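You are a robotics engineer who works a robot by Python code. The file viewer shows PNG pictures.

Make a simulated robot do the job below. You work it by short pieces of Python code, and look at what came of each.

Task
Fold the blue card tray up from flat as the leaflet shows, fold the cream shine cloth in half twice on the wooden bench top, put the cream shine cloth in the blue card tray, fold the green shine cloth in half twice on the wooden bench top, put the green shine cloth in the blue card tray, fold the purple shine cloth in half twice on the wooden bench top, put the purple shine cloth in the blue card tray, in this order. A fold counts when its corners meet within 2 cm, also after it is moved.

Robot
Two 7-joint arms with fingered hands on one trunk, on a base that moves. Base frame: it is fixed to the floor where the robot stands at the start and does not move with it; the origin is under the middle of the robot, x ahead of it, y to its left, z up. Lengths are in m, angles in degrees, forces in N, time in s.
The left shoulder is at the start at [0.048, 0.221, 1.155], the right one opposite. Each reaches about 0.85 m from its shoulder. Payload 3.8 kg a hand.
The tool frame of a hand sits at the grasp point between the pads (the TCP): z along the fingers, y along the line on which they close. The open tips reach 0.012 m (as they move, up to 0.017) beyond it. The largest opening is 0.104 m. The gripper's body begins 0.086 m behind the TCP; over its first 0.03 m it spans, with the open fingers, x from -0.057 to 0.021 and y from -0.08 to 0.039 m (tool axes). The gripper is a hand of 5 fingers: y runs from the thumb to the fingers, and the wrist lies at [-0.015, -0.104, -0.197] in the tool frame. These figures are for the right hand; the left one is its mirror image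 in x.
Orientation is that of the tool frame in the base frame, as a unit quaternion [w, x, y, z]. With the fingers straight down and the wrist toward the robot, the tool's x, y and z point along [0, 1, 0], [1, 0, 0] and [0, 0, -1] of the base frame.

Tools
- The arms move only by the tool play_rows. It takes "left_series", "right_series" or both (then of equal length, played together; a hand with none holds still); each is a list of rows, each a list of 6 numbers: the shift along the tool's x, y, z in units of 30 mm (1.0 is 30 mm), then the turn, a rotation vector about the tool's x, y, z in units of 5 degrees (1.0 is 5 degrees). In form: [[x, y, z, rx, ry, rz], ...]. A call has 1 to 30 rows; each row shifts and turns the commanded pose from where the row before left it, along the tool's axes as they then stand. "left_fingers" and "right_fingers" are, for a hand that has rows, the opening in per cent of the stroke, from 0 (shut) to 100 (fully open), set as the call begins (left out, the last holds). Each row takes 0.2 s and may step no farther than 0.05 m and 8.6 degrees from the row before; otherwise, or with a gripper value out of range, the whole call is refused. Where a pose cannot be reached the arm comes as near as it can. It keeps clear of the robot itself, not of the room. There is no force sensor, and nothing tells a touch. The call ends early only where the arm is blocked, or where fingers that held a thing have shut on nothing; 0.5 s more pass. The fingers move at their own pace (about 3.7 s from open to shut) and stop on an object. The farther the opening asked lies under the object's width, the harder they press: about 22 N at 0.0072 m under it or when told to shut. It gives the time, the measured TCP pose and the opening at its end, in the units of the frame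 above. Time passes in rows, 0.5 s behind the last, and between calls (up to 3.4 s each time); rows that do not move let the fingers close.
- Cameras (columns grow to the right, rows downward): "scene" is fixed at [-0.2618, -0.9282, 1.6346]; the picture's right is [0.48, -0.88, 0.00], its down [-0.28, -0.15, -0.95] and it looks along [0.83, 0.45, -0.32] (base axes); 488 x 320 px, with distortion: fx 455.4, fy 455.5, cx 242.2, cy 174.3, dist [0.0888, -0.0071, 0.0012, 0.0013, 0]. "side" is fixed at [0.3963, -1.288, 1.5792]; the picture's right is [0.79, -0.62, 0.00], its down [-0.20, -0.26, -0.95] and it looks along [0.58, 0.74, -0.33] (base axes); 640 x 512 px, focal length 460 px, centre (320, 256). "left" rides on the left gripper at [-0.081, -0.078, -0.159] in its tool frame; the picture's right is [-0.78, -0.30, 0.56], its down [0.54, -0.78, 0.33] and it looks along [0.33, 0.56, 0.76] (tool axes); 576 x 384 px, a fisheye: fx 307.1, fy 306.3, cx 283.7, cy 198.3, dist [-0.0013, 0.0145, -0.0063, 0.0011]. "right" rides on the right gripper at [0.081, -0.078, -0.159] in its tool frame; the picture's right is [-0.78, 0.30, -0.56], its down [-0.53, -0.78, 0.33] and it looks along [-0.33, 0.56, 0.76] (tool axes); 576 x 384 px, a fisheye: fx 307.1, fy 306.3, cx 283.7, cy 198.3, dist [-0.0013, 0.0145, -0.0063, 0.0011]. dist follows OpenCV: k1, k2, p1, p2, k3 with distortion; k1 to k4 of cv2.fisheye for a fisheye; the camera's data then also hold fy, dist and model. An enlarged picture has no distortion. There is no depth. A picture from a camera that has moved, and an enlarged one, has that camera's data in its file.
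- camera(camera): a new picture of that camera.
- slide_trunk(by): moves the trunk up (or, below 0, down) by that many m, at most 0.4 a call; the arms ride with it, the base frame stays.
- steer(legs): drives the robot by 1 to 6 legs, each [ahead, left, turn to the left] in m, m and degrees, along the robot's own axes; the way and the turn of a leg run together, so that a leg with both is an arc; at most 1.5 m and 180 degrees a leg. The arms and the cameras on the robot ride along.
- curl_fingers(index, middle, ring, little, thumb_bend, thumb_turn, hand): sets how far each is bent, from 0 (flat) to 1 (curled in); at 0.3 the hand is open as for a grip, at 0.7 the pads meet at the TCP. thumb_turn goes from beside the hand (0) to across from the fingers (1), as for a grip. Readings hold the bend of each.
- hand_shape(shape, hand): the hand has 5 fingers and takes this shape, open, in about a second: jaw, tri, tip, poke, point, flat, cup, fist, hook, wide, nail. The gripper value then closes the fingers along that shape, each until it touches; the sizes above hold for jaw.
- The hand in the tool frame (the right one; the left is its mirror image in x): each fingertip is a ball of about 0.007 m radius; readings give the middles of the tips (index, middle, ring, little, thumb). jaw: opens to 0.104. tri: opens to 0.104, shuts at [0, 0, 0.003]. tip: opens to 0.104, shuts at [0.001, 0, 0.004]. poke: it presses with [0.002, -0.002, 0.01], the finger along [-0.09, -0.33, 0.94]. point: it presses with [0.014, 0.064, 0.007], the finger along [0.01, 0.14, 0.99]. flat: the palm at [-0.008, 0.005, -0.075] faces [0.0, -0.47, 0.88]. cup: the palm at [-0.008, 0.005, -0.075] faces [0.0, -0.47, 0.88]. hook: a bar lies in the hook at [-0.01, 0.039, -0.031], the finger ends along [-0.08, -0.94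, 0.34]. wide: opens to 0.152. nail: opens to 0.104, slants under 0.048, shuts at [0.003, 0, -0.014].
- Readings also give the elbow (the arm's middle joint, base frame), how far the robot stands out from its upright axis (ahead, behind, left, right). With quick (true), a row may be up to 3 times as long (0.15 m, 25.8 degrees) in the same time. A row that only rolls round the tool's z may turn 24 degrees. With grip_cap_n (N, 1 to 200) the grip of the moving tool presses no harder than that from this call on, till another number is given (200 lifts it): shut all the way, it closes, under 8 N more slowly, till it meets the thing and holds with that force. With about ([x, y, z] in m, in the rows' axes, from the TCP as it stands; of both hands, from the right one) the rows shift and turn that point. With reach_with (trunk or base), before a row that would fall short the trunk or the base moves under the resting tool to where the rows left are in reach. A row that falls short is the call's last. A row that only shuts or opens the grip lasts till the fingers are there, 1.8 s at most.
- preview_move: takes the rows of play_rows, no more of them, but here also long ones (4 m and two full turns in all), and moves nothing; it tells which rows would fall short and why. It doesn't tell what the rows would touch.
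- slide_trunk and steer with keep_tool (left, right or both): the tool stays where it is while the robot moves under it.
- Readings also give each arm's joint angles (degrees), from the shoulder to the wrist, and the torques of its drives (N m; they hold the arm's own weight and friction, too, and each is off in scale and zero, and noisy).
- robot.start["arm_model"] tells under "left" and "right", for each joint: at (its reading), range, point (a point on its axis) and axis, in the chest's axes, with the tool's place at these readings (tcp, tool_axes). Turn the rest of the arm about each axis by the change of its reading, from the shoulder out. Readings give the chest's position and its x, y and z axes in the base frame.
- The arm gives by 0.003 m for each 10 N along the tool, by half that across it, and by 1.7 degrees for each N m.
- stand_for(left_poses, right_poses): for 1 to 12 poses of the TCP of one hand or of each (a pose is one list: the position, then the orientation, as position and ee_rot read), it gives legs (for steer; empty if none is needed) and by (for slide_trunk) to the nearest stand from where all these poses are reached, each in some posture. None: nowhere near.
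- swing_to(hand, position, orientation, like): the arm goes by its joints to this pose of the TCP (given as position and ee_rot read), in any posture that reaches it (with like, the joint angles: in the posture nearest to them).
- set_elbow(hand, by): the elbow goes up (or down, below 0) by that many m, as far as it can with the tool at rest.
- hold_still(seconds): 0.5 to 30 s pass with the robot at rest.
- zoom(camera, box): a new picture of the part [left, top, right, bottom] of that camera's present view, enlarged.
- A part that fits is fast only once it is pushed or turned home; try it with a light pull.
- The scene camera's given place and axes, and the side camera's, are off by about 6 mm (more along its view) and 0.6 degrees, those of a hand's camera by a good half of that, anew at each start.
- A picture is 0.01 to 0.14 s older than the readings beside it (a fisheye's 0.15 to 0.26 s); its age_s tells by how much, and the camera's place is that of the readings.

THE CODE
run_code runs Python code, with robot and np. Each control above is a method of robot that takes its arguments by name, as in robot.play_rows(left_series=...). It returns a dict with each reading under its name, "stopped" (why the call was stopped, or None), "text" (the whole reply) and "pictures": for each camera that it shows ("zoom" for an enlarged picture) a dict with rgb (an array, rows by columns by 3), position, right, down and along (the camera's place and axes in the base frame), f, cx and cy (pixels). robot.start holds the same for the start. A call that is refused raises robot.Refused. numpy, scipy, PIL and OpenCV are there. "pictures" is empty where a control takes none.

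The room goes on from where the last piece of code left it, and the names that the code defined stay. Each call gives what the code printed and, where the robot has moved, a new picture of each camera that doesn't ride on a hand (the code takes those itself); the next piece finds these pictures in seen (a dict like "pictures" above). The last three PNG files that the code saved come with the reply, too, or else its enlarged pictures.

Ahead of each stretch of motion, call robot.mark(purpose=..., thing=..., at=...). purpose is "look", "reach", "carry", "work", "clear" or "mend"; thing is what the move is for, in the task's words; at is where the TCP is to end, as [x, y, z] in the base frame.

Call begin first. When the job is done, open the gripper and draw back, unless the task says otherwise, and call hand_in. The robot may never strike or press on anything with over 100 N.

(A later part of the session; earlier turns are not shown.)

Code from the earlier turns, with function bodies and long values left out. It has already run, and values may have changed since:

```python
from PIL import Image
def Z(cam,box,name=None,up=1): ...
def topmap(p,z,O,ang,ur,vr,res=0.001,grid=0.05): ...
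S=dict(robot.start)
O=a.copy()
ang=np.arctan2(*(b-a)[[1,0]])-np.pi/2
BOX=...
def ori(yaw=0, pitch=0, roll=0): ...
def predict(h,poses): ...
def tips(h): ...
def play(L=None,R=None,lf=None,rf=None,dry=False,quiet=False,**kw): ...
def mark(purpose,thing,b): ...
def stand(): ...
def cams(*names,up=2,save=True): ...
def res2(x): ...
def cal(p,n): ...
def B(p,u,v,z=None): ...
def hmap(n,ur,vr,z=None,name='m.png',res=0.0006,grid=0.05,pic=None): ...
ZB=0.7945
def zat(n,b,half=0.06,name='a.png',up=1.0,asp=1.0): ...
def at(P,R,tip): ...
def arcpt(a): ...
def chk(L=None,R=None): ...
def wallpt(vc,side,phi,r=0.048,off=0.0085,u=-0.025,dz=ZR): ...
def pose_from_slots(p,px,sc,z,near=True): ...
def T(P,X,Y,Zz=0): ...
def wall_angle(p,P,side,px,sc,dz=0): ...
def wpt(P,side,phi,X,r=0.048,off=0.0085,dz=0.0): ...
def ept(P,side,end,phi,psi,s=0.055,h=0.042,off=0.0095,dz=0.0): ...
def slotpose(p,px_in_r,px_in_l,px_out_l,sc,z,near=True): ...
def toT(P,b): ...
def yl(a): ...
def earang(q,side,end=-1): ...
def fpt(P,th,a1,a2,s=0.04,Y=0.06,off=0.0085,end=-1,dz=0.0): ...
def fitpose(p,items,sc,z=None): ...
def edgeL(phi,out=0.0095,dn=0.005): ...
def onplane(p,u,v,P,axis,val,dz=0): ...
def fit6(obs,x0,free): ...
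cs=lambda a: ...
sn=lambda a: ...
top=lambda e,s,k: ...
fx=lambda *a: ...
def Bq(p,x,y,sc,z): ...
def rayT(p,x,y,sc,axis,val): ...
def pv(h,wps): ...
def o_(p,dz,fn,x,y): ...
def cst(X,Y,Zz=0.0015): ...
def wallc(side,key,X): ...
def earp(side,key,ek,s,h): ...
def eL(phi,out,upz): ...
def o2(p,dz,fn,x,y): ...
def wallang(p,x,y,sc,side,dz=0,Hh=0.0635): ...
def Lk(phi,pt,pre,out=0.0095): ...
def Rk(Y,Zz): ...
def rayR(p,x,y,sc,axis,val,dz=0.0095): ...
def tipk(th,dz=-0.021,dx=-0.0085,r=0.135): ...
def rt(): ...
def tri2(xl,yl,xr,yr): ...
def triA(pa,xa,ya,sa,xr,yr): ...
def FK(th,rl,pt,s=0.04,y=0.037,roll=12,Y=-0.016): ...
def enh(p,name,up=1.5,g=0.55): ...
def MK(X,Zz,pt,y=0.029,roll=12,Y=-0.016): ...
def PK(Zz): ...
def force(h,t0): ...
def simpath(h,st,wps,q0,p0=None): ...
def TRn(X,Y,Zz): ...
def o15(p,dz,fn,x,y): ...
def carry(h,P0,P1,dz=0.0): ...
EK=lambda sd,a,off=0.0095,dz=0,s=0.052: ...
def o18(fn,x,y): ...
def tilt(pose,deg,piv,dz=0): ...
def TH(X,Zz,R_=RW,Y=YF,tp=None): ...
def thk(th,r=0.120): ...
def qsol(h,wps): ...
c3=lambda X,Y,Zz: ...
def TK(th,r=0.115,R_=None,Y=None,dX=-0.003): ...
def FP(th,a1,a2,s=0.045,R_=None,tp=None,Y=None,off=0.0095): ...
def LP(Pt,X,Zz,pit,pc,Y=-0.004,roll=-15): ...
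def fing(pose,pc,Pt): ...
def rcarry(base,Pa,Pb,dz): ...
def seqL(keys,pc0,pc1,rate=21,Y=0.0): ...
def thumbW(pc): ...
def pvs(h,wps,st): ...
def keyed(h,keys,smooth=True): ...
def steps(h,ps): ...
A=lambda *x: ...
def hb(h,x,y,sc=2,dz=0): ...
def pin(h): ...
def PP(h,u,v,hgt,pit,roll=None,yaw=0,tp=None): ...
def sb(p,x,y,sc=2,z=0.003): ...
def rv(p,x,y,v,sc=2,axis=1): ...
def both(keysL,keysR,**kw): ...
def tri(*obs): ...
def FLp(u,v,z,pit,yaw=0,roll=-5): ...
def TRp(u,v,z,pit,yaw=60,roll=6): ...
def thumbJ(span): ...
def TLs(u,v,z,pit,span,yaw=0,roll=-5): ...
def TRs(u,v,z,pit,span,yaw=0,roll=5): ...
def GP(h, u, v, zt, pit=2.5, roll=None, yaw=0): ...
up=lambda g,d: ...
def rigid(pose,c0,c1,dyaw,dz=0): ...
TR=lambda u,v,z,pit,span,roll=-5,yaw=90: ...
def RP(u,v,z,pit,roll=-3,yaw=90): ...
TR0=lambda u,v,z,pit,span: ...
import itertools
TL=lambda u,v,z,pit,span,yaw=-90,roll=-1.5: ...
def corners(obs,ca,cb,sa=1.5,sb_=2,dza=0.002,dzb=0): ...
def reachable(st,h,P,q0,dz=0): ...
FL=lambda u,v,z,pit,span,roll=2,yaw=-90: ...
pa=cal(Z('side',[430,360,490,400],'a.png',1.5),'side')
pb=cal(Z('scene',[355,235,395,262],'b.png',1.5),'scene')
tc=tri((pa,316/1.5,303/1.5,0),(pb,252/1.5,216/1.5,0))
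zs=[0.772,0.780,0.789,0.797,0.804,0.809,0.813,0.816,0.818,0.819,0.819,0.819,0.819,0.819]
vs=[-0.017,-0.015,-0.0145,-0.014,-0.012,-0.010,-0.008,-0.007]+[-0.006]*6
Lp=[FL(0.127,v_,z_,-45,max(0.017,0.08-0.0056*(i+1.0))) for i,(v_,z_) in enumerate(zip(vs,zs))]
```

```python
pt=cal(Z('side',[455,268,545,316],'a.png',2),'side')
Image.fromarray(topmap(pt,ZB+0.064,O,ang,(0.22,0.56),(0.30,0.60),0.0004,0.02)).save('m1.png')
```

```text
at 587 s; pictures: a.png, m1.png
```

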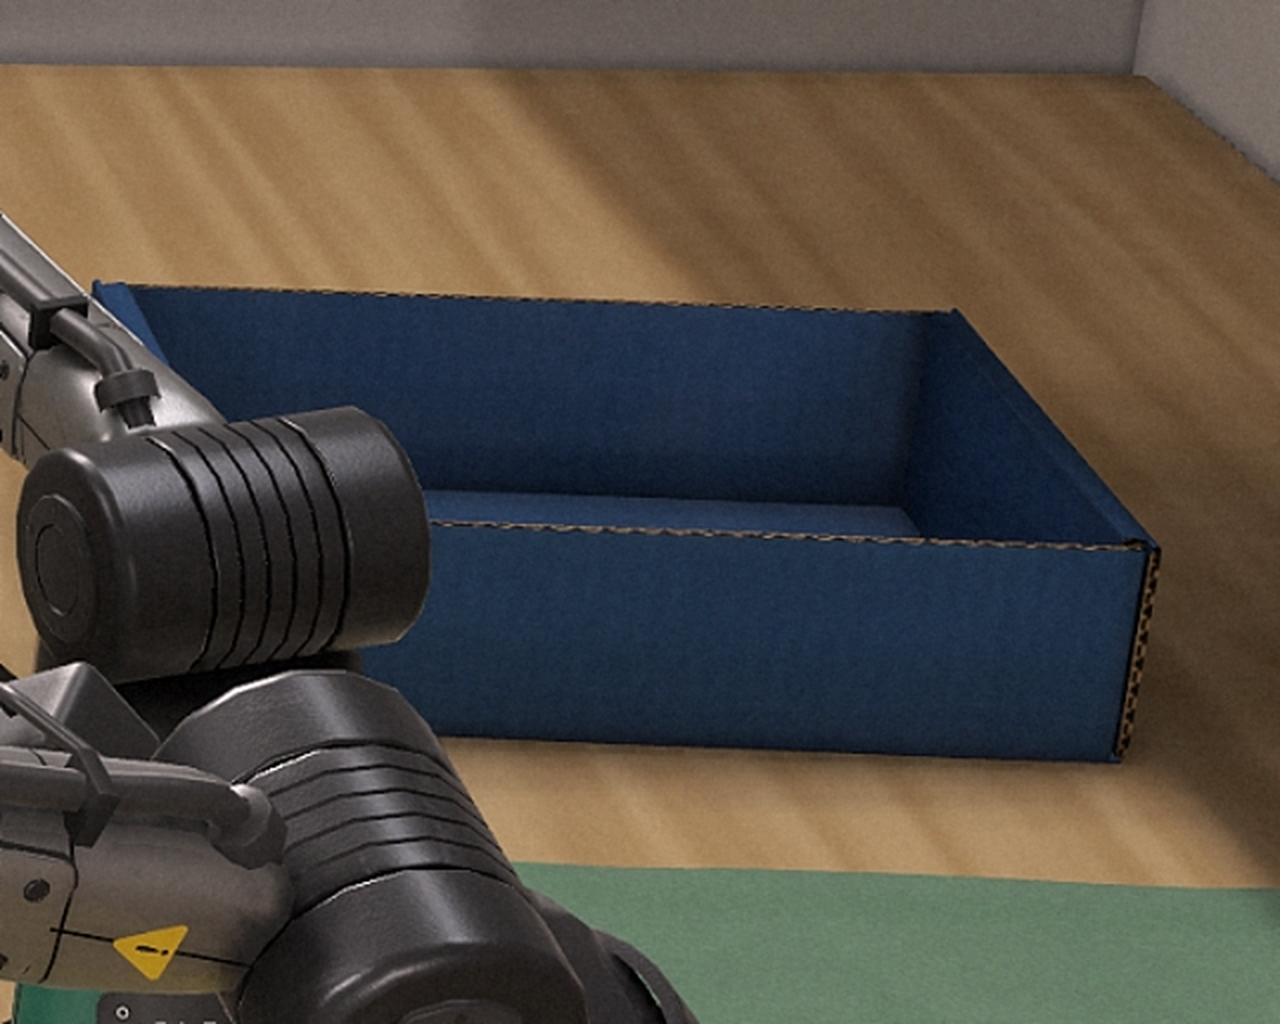

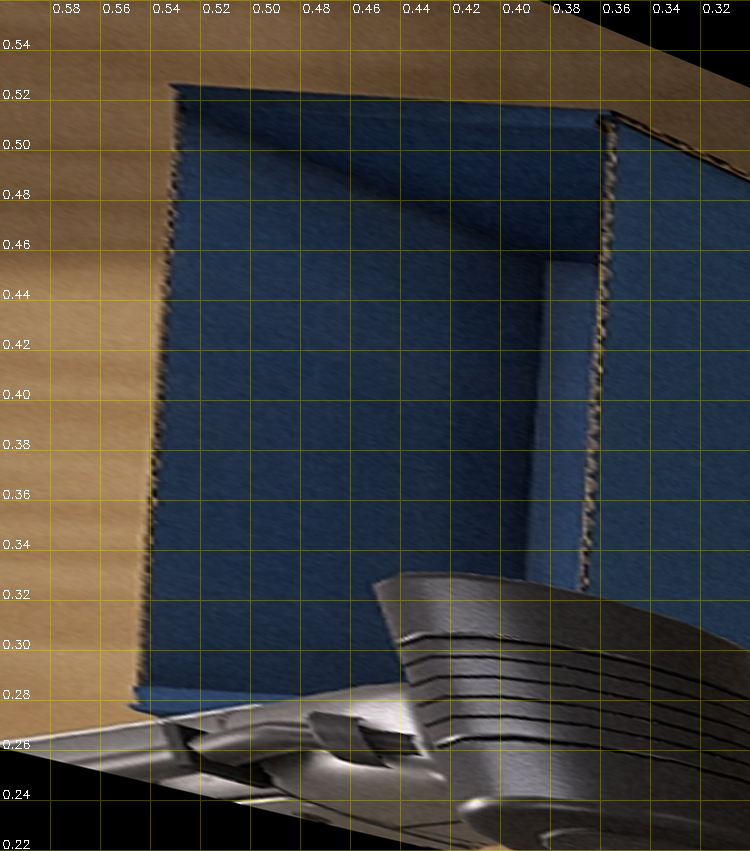

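```python
pl_=pin('left');print(pl_)
def LP(u,v,z,pit,yaw,roll=0): return at(A(u,v,z),ori(yaw,pit,roll),pl_)
vc=lambda u: 0.451-0.063*(u-0.396)-0.003
kL=[(5,LP(0.128,0.025,0.875,-33,-90,2)),(11,LP(0.15,0.11,0.945,-18,-76)),(19,LP(0.24,0.31,0.985,-8,-36)),(27,LP(0.325,vc(0.325),0.985,-6,-3.5))]
mark('carry','cream shine cloth',LP(0.42,vc(0.42),0.82,-5,-3.5)[0])
r=both(kL,None)
print(S['left_fingertips'])
pa=cal(Z('side',[440,225,545,316],'a.png',1.5),'side')
pb=cal(Z('scene',[320,140,400,205],'b.png',2),'scene')
hp=cams('left')
```

```text
[ 0.0013 -0.0041  0.0043]
(np.float64(0.0316), np.float64(5.8))
 chk left err 0.0 (0.041, 'elb', 'upper') [ 60.  64. -48.  87.  65. -70.  20.] [-0.064  0.568  1.15 ]
 armarm (0.145, 'wr', 'cam')
left p [0.3296 0.4508 0.9884] err mm [ 0.2 -0.1 -0.5] rot [0.1 0.3 0.1] gap 0.0 q [60.7, 64.1, -49.3, 87.3, 65.1, -70.0, 20.2] elb [-0.063  0.568  1.152] (0.046, 'elb', 'upper')
[[-0.0058, 0.0052, 0.0054], [0.0132, 0.0012, 0.0046], [0.0263, -0.0013, 0.0013], [0.043, 0.0418, -0.0115], [-0.0008, -0.0077, 0.0032]]
at 594 s; pictures: scene, side, a.png, b.png, h.png
```

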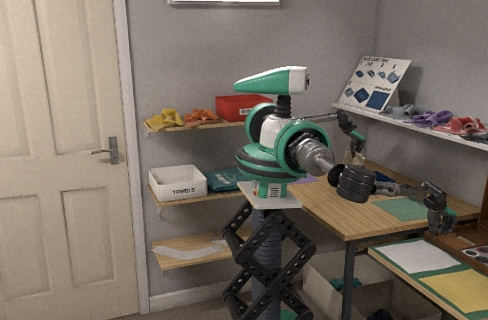

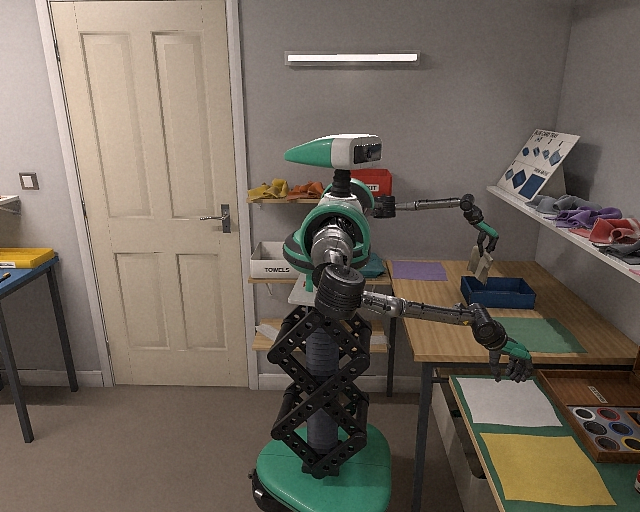

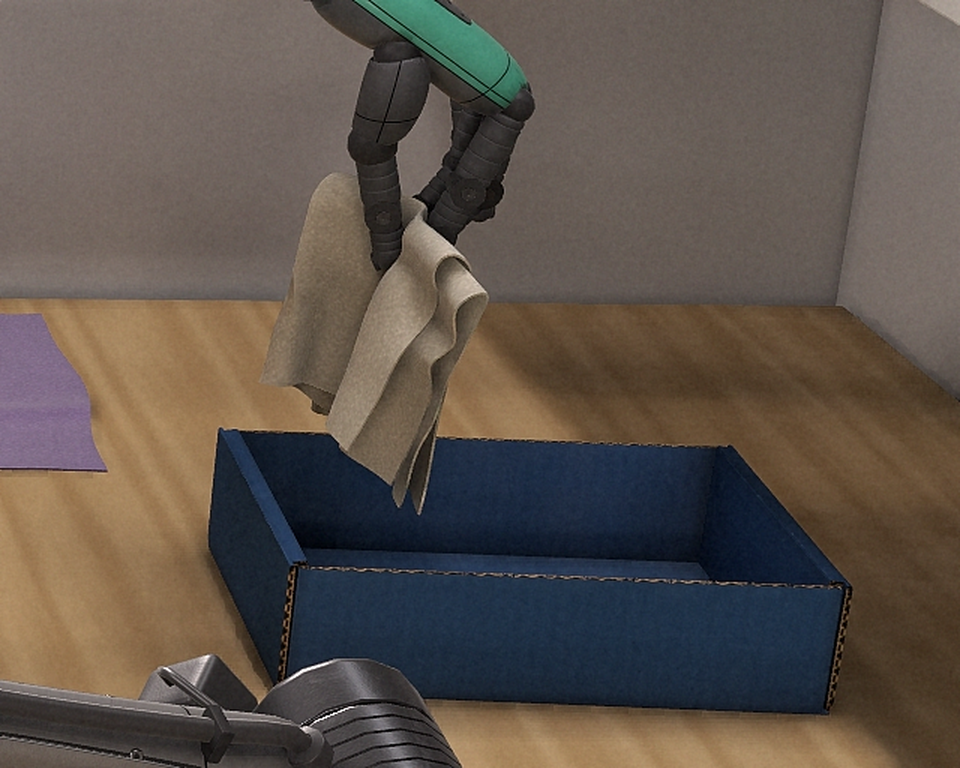

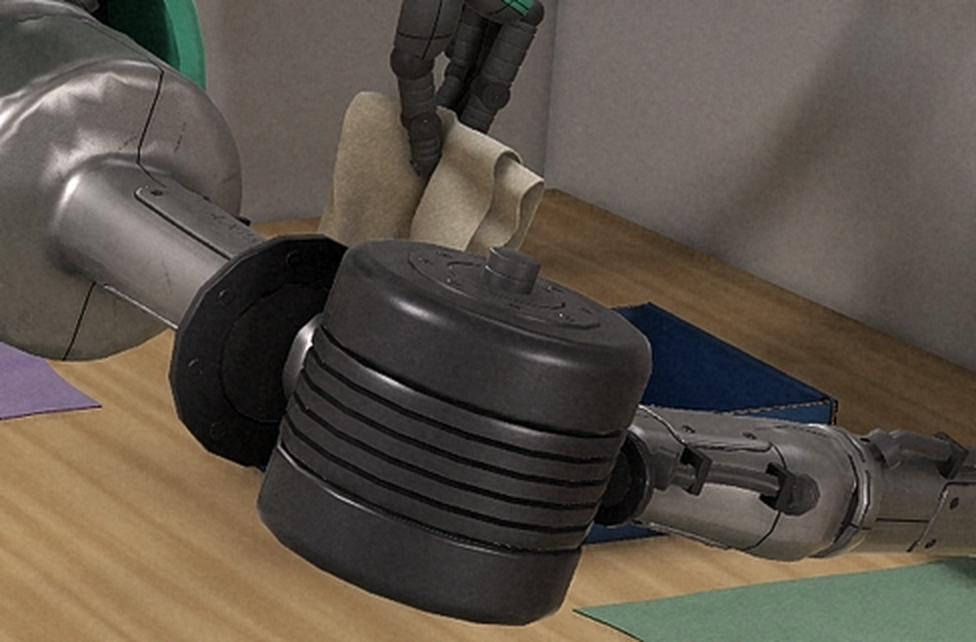

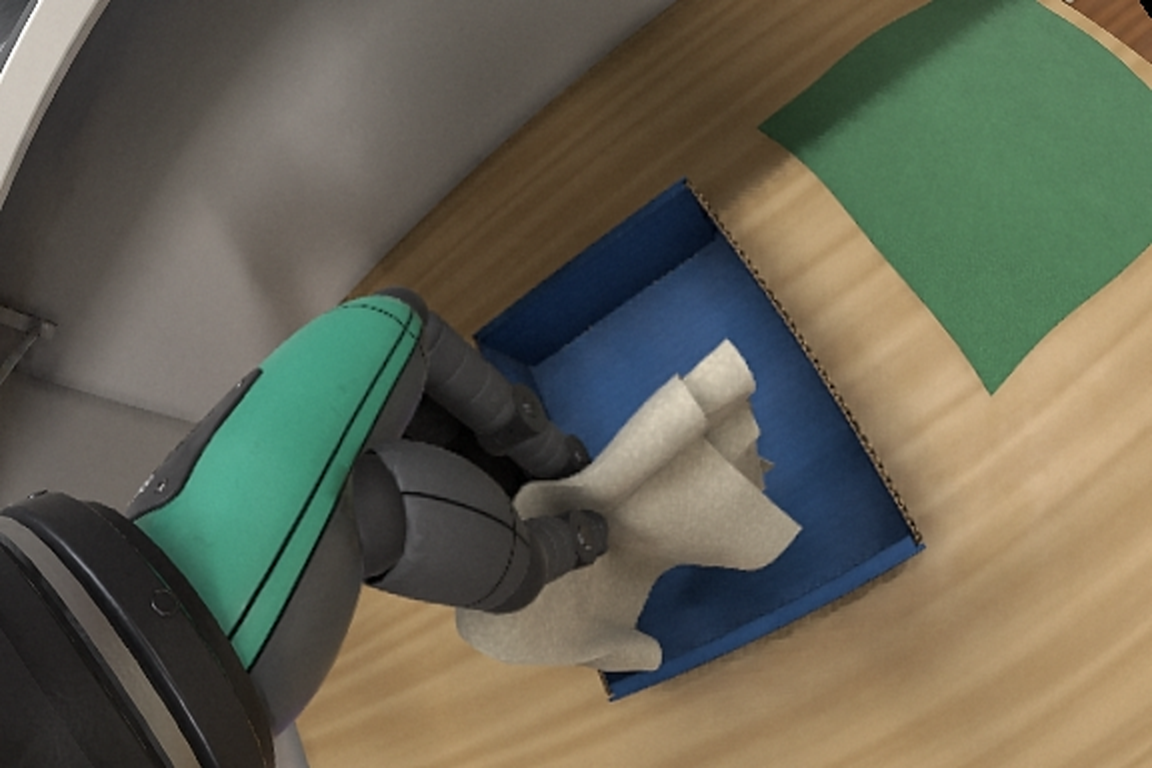

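```python
cL=cal(hp['left'],'left')
for nm,s,l in [('flare',(264,383),(661,668)),('c4',(347,452),(802,529)),('tip',(418,514),(775,466)),('foldR',(487,297),(728,340)),('wave',(326,430),(760,568))]:
    print(nm,tri((pa,s[0]/1.5,s[1]/1.5,0),(cL,l[0]/2,l[1]/2,0.002)))
for x,y in [(925,547),(612,700),(686,180),(475,338)]: print(hb('left',x,y,2,0.063))
kL=[(4,LP(0.345,vc(0.345),0.945,-10,-3.5)),(8,LP(0.36,vc(0.36),0.90,-12,-3.5)),(13,LP(0.405,vc(0.405),0.865,-8,-3.5)),(19,LP(0.455,vc(0.455),0.828,2,-3.5))]
Lp=keyed('left',kL);print(chk(L=Lp))
qs,em,w,el=predict('left',Lp);print([int(q[3]) for q in qs])
```

```text
flare [0.2772 0.4814 0.9079]
c4 [0.2969 0.4017 0.9037]
tip [0.3329 0.4007 0.8733]
foldR [0.3442 0.3801 0.9889]
wave [0.2927 0.4242 0.9058]
[0.2642 0.3621 0.8605]
[0.2754 0.5372 0.8605]
[0.5123 0.3476 0.8605]
[0.5222 0.5214 0.8605]
 chk left err 0.0001 (0.049, 'elb', 'upper') [ 66.  30. -52.  28.  64. -40.  -8.] [0.031 0.431 1.107]
 armarm (0.272, 'sh', 'sh')
True
[85, 82, 79, 76, 73, 71, 68, 65, 63, 59, 56, 52, 49, 45, 41, 37, 33, 29, 27]
at 594 s; pictures: none, as the robot has not moved
```

```python
kL=[(4,LP(0.337,vc(0.337),0.94,-10,-3.5)),(7,LP(0.349,vc(0.349),0.908,-14,-3.5)),(13,LP(0.408,vc(0.408),0.866,-10,-3.5))]
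r=both(kL,None)
pa=cal(Z('side',[450,250,545,316],'a.png',1.5),'side')
hp=cams('left')
```

```text
(np.float64(0.0152), np.float64(1.7))
 chk left err 0.0 (0.048, 'elb', 'upper') [ 66.  38. -54.  44.  62. -59.   2.] [0.018 0.469 1.119]
 armarm (0.272, 'sh', 'sh')
left p [0.4127 0.4459 0.8686] err mm [-0.   0.3 -0.9] rot [0.1 0.2 0.1] gap 0.0 q [66.0, 37.6, -52.8, 43.2, 60.6, -59.4, 1.6] elb [0.018 0.466 1.117] (0.093, 'wr', 'shelf')
at 597 s; pictures: scene, side, a.png, h.png
```

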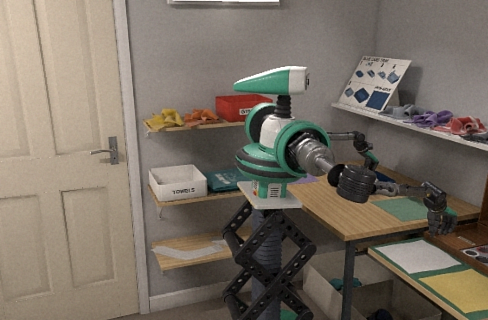

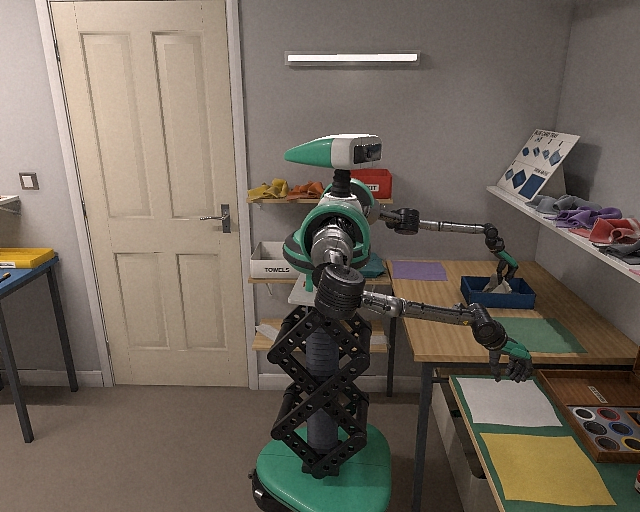

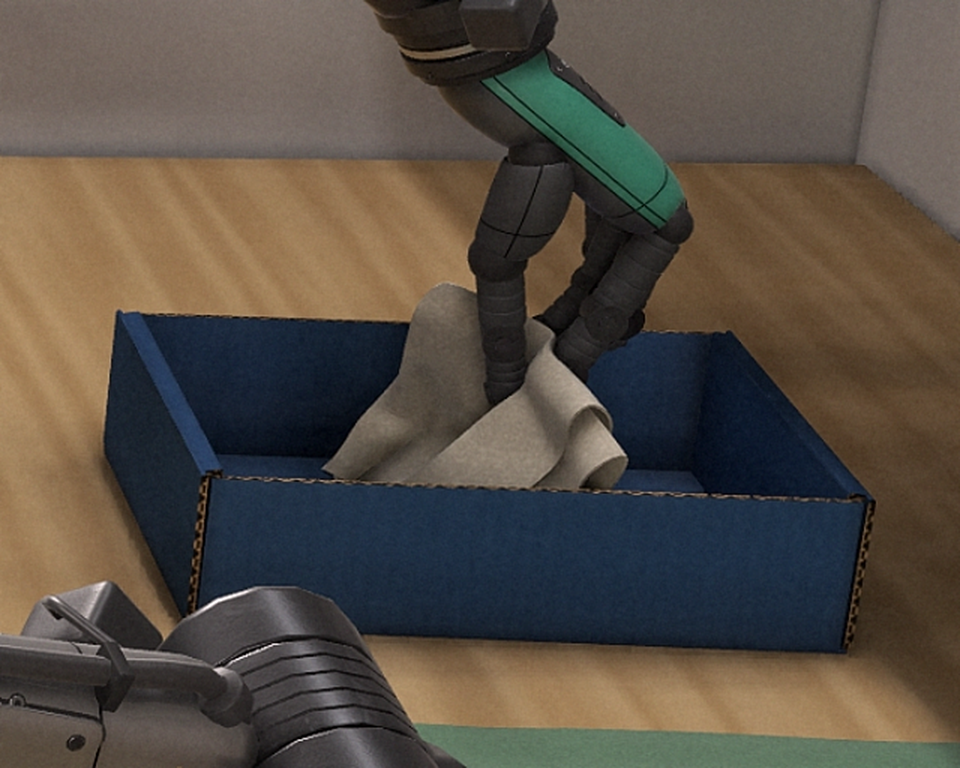

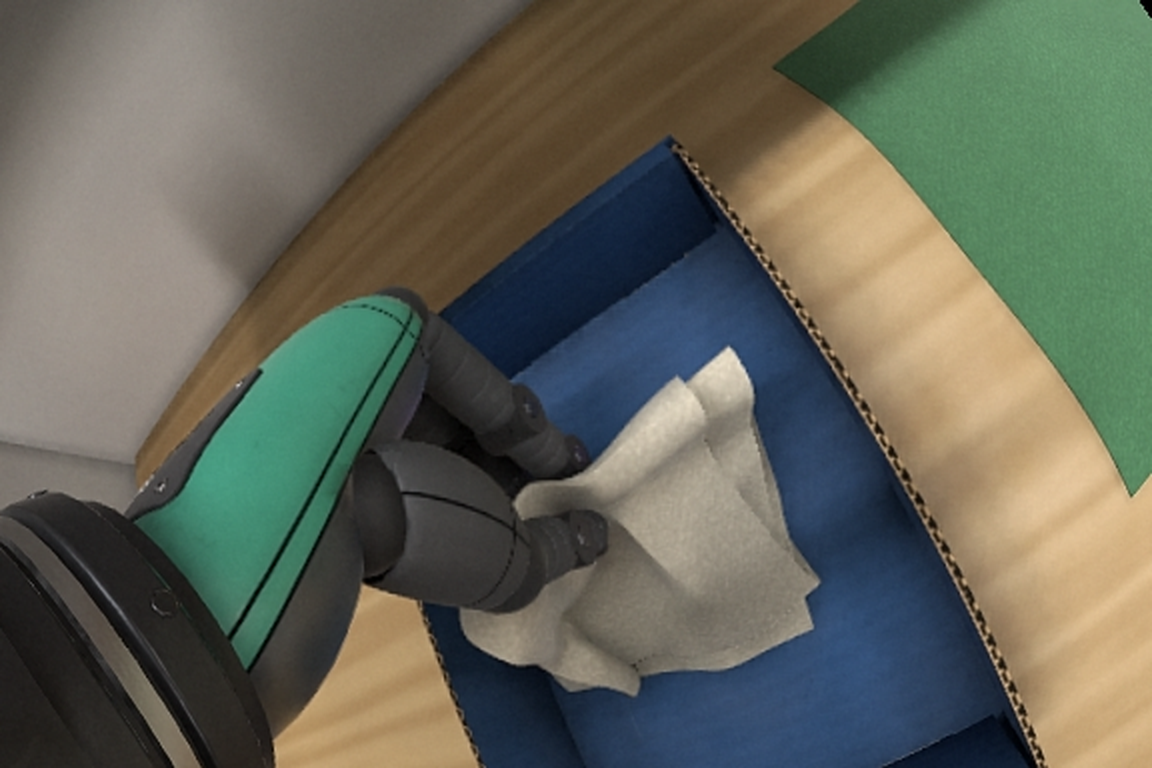

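```python
pz=zat('left',A(0.345,0.395,0.803),0.04,'b.png',1.5)
for x,y,dz in [(812,628,0.008),(820,582,0.004),(638,695,0.012),(570,690,0.004)]: print(hb('left',x,y,2,dz))
```

```text
[0.3397 0.4103 0.8055]
[0.3532 0.3996 0.8015]
[0.3489 0.4845 0.8095]
[0.3636 0.5175 0.8015]
at 597 s; pictures: b.png
```

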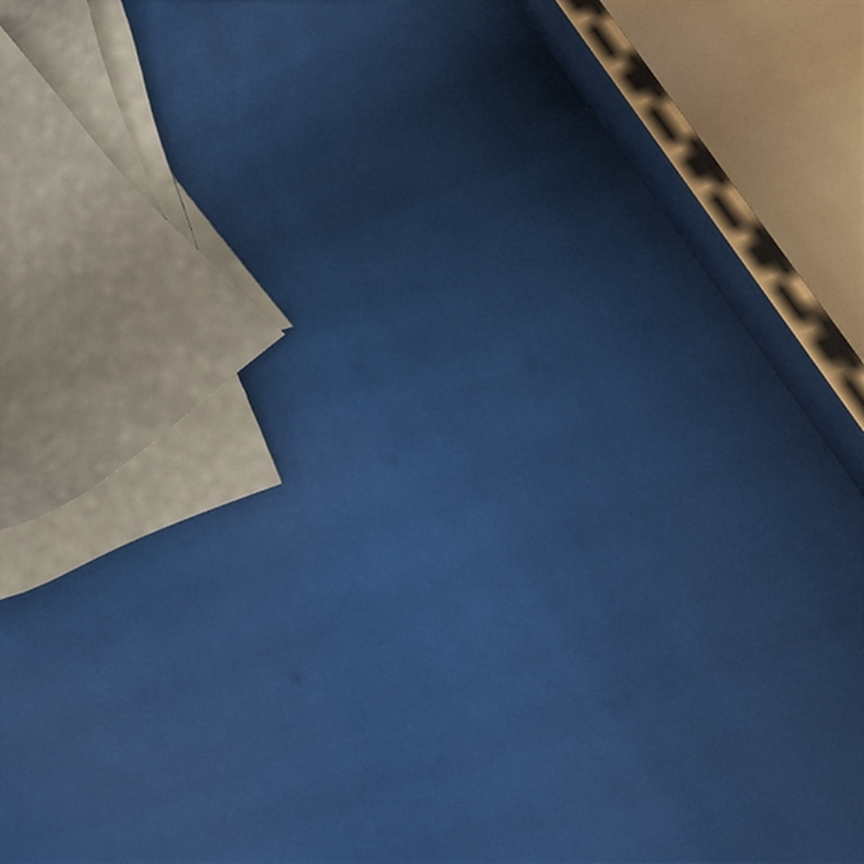

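```python
kL=[(3,LP(0.432,vc(0.432),0.852,-4,-3.5)),(7,LP(0.449,vc(0.449),0.830,7,-3.5))]
r=both(kL,None)
print(tips('left'))
pa=cal(Z('side',[450,250,545,316],'a.png',1.5),'side')
hp=cams('left')
pz=zat('left',A(0.36,0.40,0.803),0.035,'b.png',1.5)
```

```text
(np.float64(0.0106), np.float64(3.4))
 chk left err 0.0 (0.09, 'palm2', 'bench') [ 58.  37. -51.  43.  58. -36.   2.] [0.004 0.467 1.089]
 armarm (0.272, 'sh', 'sh')
left p [0.4528 0.4428 0.8339] err mm [ 0.4 -0.4 -0.9] rot [-0.   0.1 -0.3] gap 0.0 q [59.2, 37.2, -52.8, 42.7, 60.1, -35.4, 1.8] elb [0.006 0.467 1.092] (0.089, 'palm2', 'bench')
[[0.4583 0.4366 0.8292]
 [0.4555 0.4558 0.8295]
 [0.4534 0.4691 0.8324]
 [0.4957 0.4831 0.8503]
 [0.4456 0.4424 0.8298]]
at 599 s; pictures: scene, side, a.png, h.png, b.png
```

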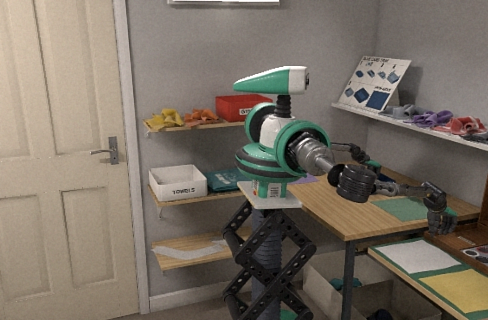

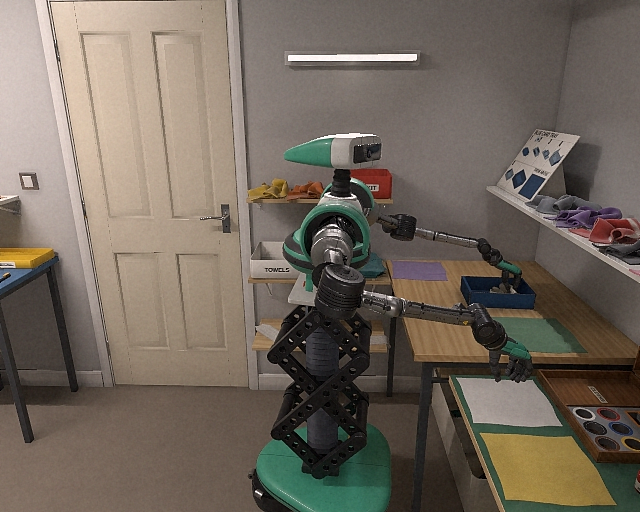

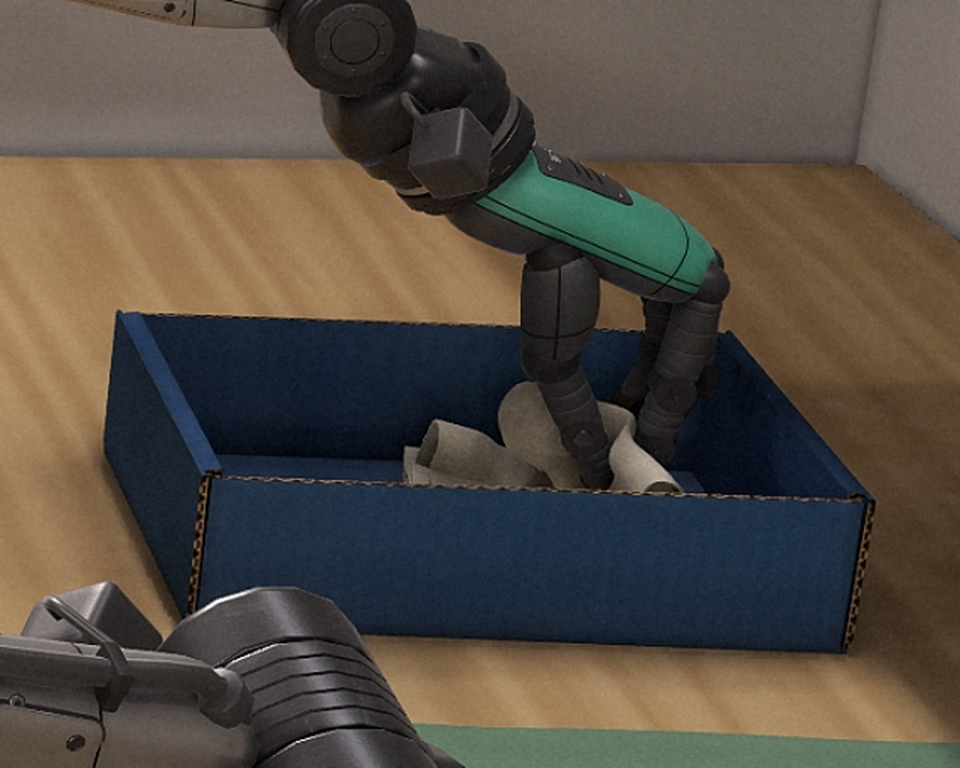

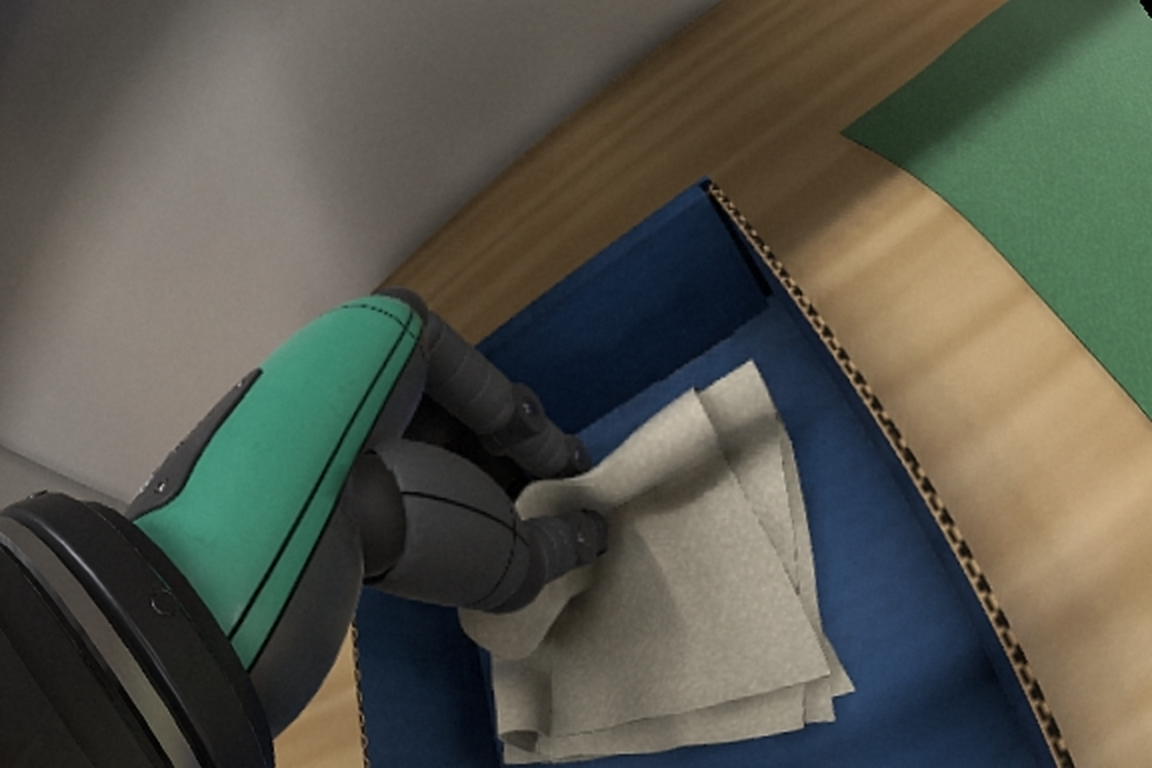

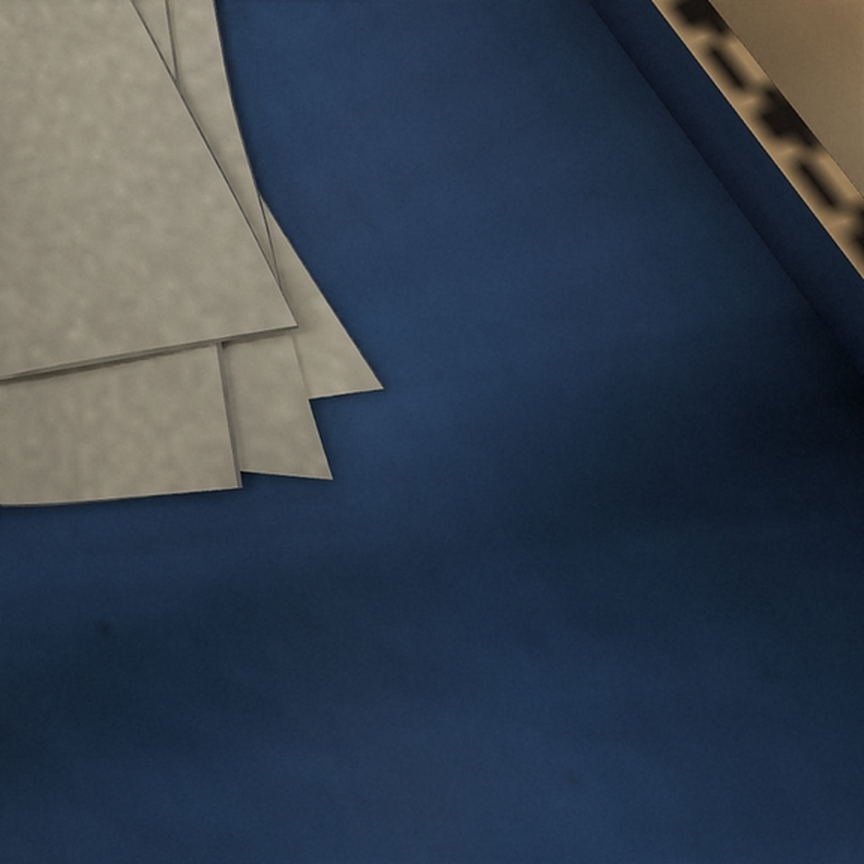

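```python
TT=lambda u,z,pit,span: TL(u,vc(u)-0.002,z,pit,span,-3.5,0)
kL=[(2,TT(0.438,0.824,7,0.024)),(4,TT(0.429,0.816,7,0.035)),(6,TT(0.421,0.8122,7,0.046)),(10,TT(0.403,0.8122,7,0.054)),(13,TT(0.398,0.845,6,0.054)),(17,TT(0.385,0.895,3,0.054))]
mark('clear','cream shine cloth',kL[-1][1][0])
r=both(kL,None,lf=26)
pa=cal(Z('side',[450,250,545,316],'a.png',1.5),'side')
hp=cams('left')
pz=zat('left',A(0.335,0.40,0.803),0.035,'b.png',1.5)
```

```text
(np.float64(0.0157), np.float64(0.9))
 chk left err 0.0001 (0.074, 'palm2', 'bench') [ 58.  50. -52.  66.  57. -49.  14.] [-0.025  0.52   1.112]
 armarm (0.272, 'sh', 'sh')
left p [0.413  0.4452 0.8998] err mm [ 0.3  0.2 -0.2] rot [0.  0.1 0.1] gap 0.0386 q [57.3, 49.6, -50.5, 65.7, 56.5, -49.9, 13.6] elb [-0.025  0.519  1.11 ] (0.092, 'elb', 'upper')
at 603 s; pictures: scene, side, a.png, h.png, b.png
```

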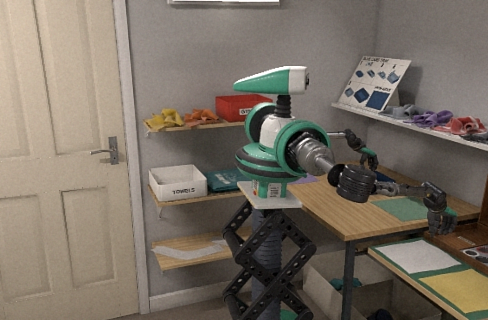

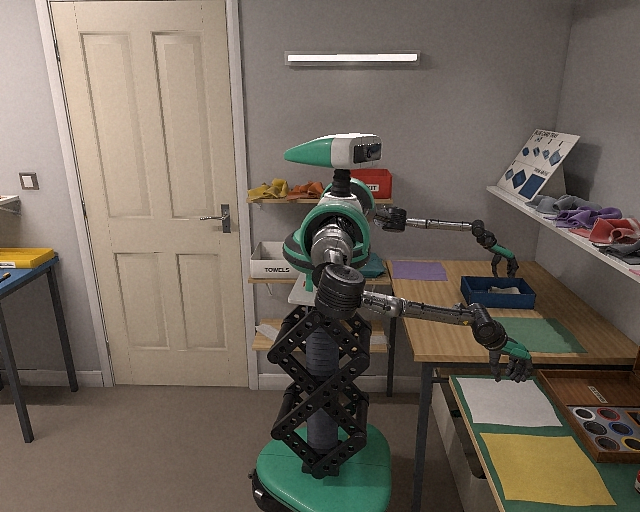

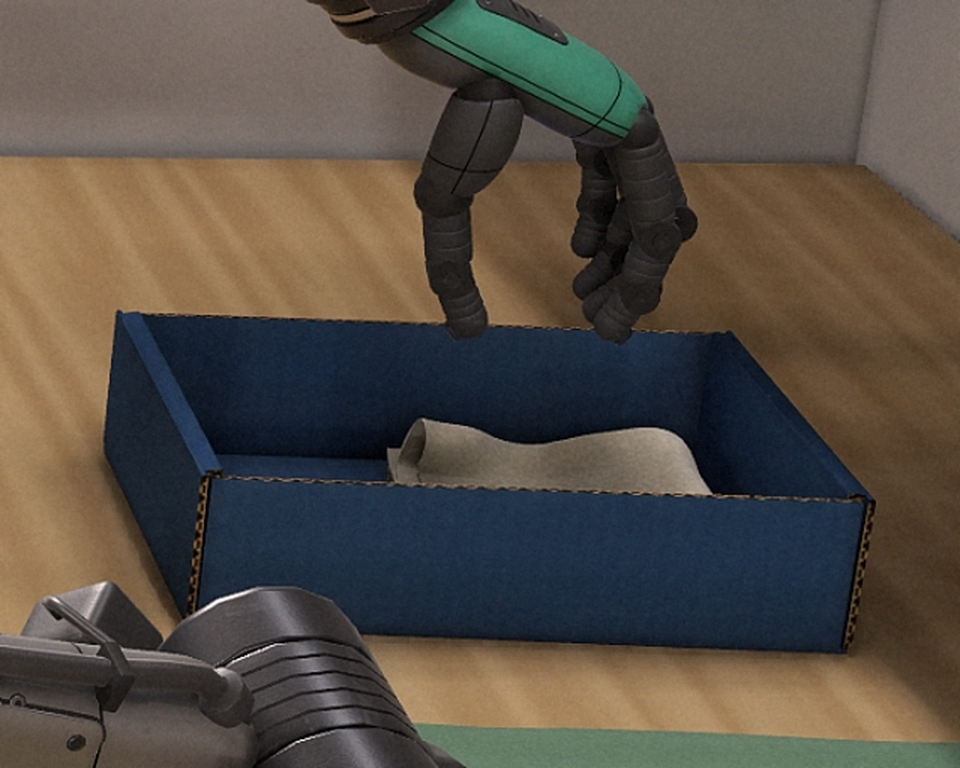

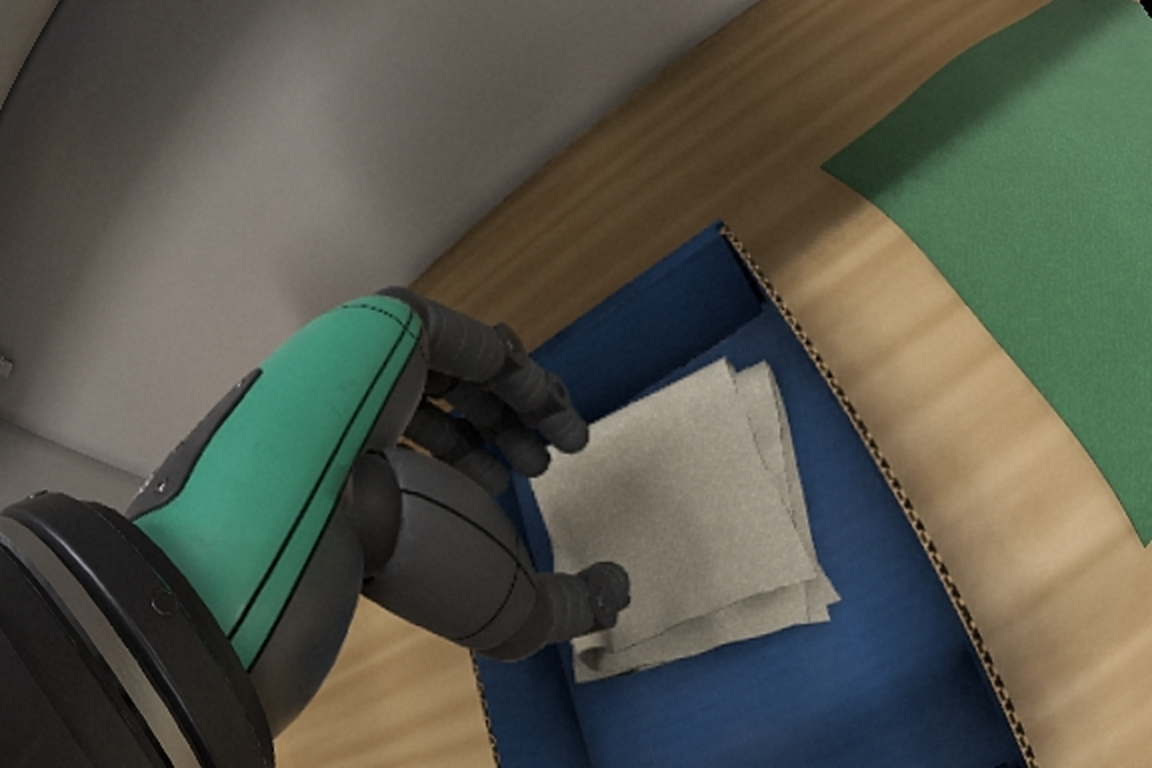

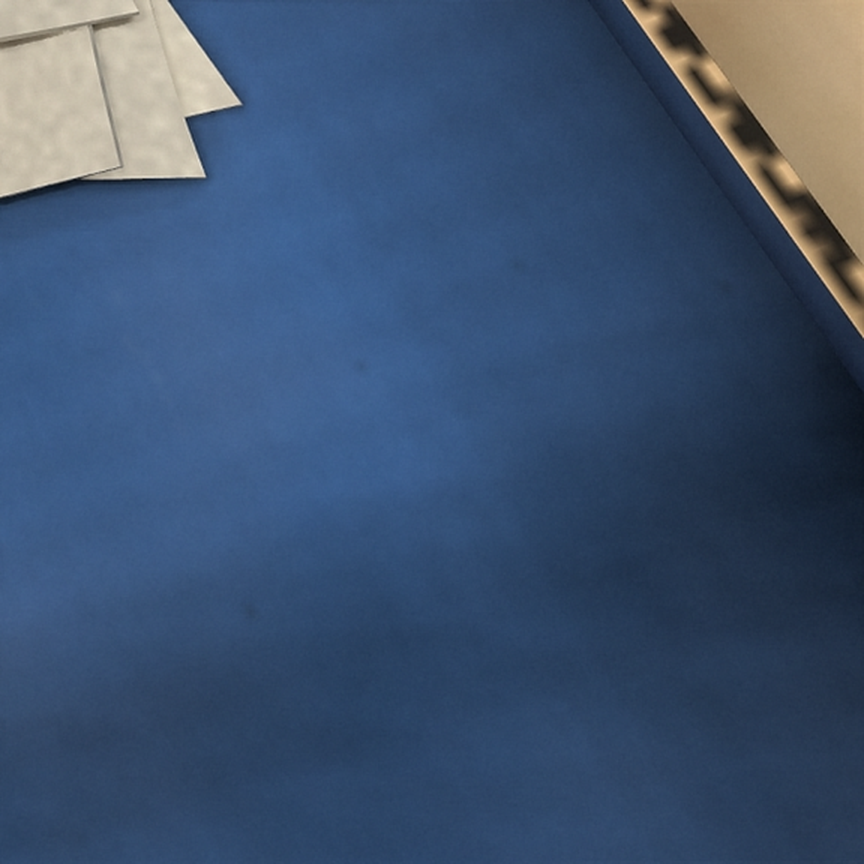

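```python
pz=zat('left',A(0.362,0.41,0.803),0.022,'b.png',1.5)
hmap('left',(0.28,0.60),(0.0,0.32),ZB+0.004,'m2.png',0.0004,0.02)
pg=cal(Z('side',[480,310,595,360],'a.png',1.5),'side')
```

```text
at 603 s; pictures: b.png, m2.png, a.png
```

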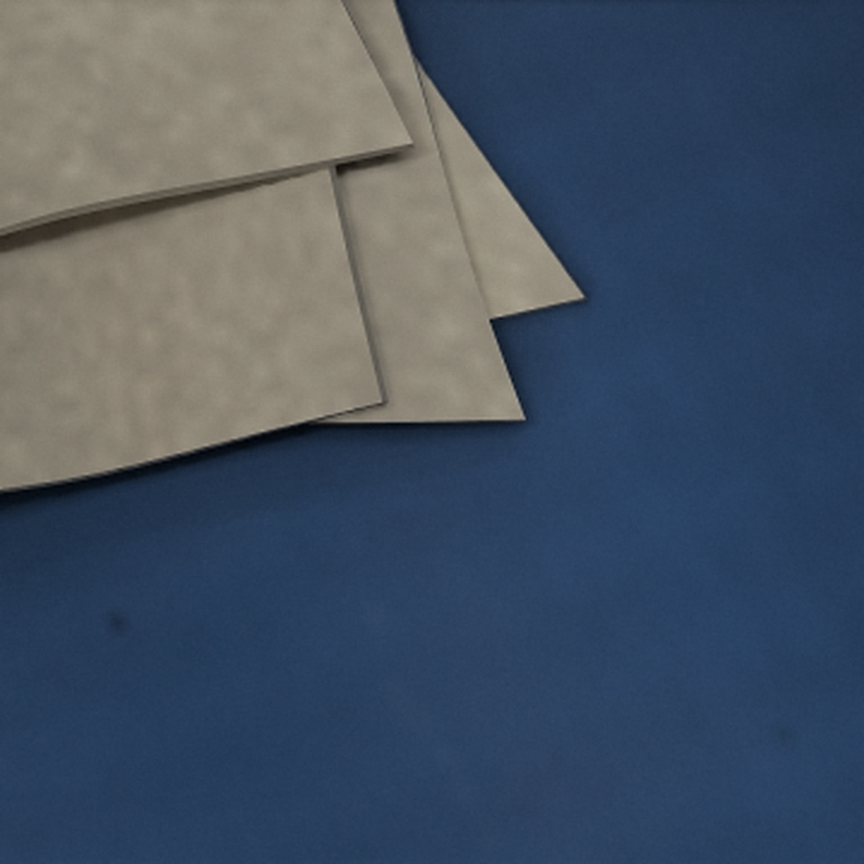

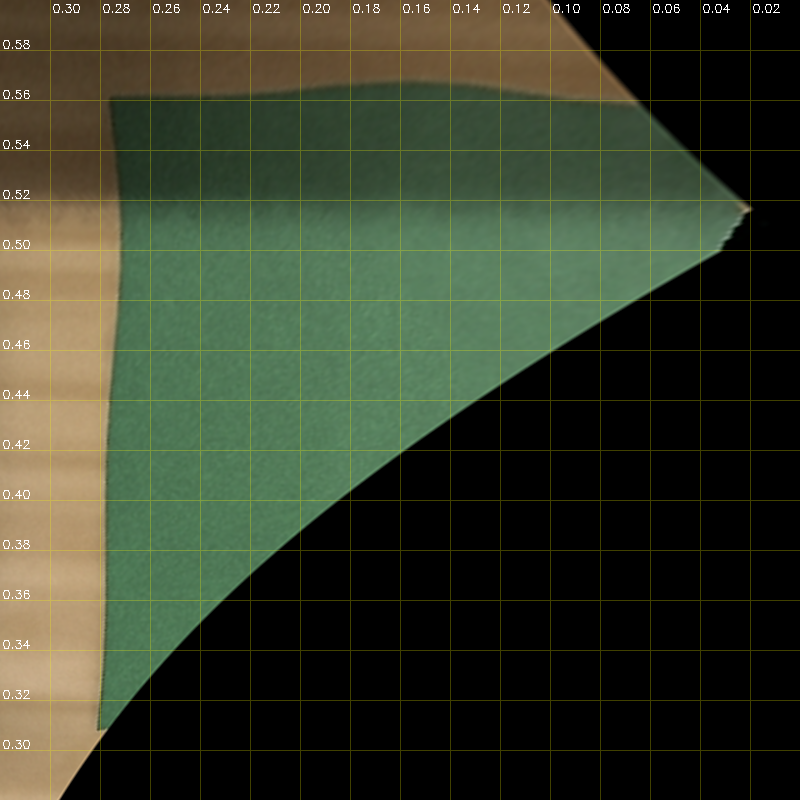

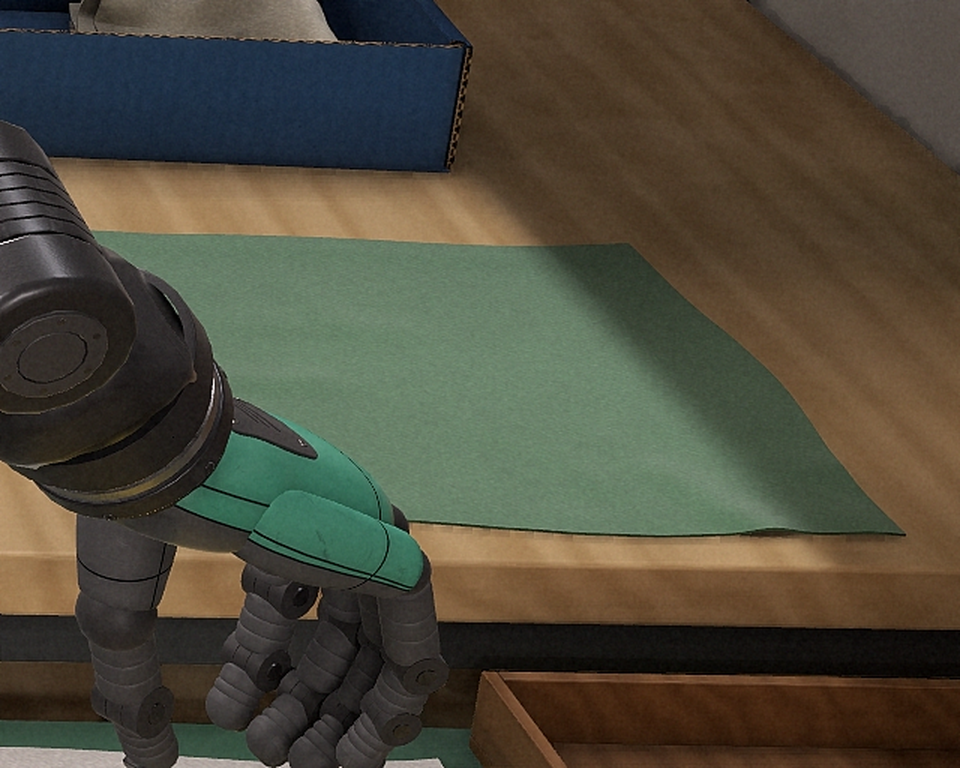

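```python
def cdist(p,pts,hs,base,sc=1.5):
    C={k:B(p,x/sc,y/sc,base+h) for (k,(x,y)),h in zip(pts.items(),hs)}
    for k in C: print(k,C[k].round(4))
    print({a+b:(round(float(np.linalg.norm(C[a]-C[b])),4),round(float(np.linalg.norm((C[a]-C[b])[:2])),4)) for a,b in itertools.combinations(C,2)})
cdist(pz,{'c1':(585,297),'c2':(526,420),'c3':(384,402),'c4':(414,145)},[0.001,0.0035,0.0065,0.009],0.799)
print(sb(pg,905,535,1.5,0.001),sb(pg,628,244,1.5,0.001),sb(pg,600,534,1.5,0.001))
qRg=np.array([39,25,-58,72,28,-49,58.]);qLg=np.array([52,17,-44,53,21,-42,31.])
for dz in (0,-0.05,-0.08,-0.11):
    out=[]
    for nm,h,P,q0_ in [('Rg','right',GP('right',0.434,0.052,0.8055,2.5),qRg),('Lg','left',GP('left',0.436,0.257,0.8055,2.5),qLg),
        ('Rn','right',(A(0.09,0.045,0.925),ori(0,-12,5.5)),qRg),('Ln','left',(A(0.09,0.25,0.92),ori(0,-12,-5.5)),qLg)]:
        e,q=reachable(stand(),h,P,q0_,dz);out.append((nm,round(float(e),3),q.round(0).astype(int).tolist()))
    print(dz,out)
```

```text
c1 [0.3631 0.3963 0.8   ]
c2 [0.3577 0.4038 0.8025]
c3 [0.3621 0.411  0.8055]
c4 [0.3749 0.3996 0.808 ]
{'c1c2': (0.0096, 0.0092), 'c1c3': (0.0157, 0.0147), 'c1c4': (0.0146, 0.0123), 'c2c3': (0.0089, 0.0084), 'c2c4': (0.0185, 0.0177), 'c3c4': (0.0173, 0.0171)}
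[0.561  0.0297 0.7955] [0.564  0.2792 0.7955] [0.4435 0.0266 0.7955]
0 [('Rg', 0.019, [73, -16, -96, 3, 80, -30, 22]), ('Lg', 0.0, [53, 19, -41, 49, 30, -47, 27]), ('Rn', 0.0, [44, 34, -58, 128, 34, -97, 66]), ('Ln', 0.0, [15, 55, -27, 140, 37, -91, 62])]
-0.05 [('Rg', 0.0, [73, -9, -58, 19, 38, -42, 27]), ('Lg', 0.0, [54, 22, -40, 58, 30, -54, 29]), ('Rn', 0.0, [49, 32, -54, 130, 40, -104, 67]), ('Ln', 0.0, [21, 53, -23, 143, 44, -100, 61])]
-0.08 [('Rg', 0.0, [72, -4, -58, 30, 37, -49, 31]), ('Lg', 0.0, [55, 24, -39, 61, 31, -59, 29]), ('Rn', 0.0, [52, 31, -52, 130, 44, -108, 68]), ('Ln', 0.001, [26, 51, -21, 143, 48, -106, 62])]
-0.11 [('Rg', 0.0, [73, -2, -57, 36, 37, -53, 32]), ('Lg', 0.0, [57, 25, -39, 64, 32, -62, 29]), ('Rn', 0.0, [56, 29, -50, 130, 48, -112, 68]), ('Ln', 0.0, [32, 48, -20, 143, 52, -112, 62])]
at 603 s; pictures: none, as the robot has not moved
```

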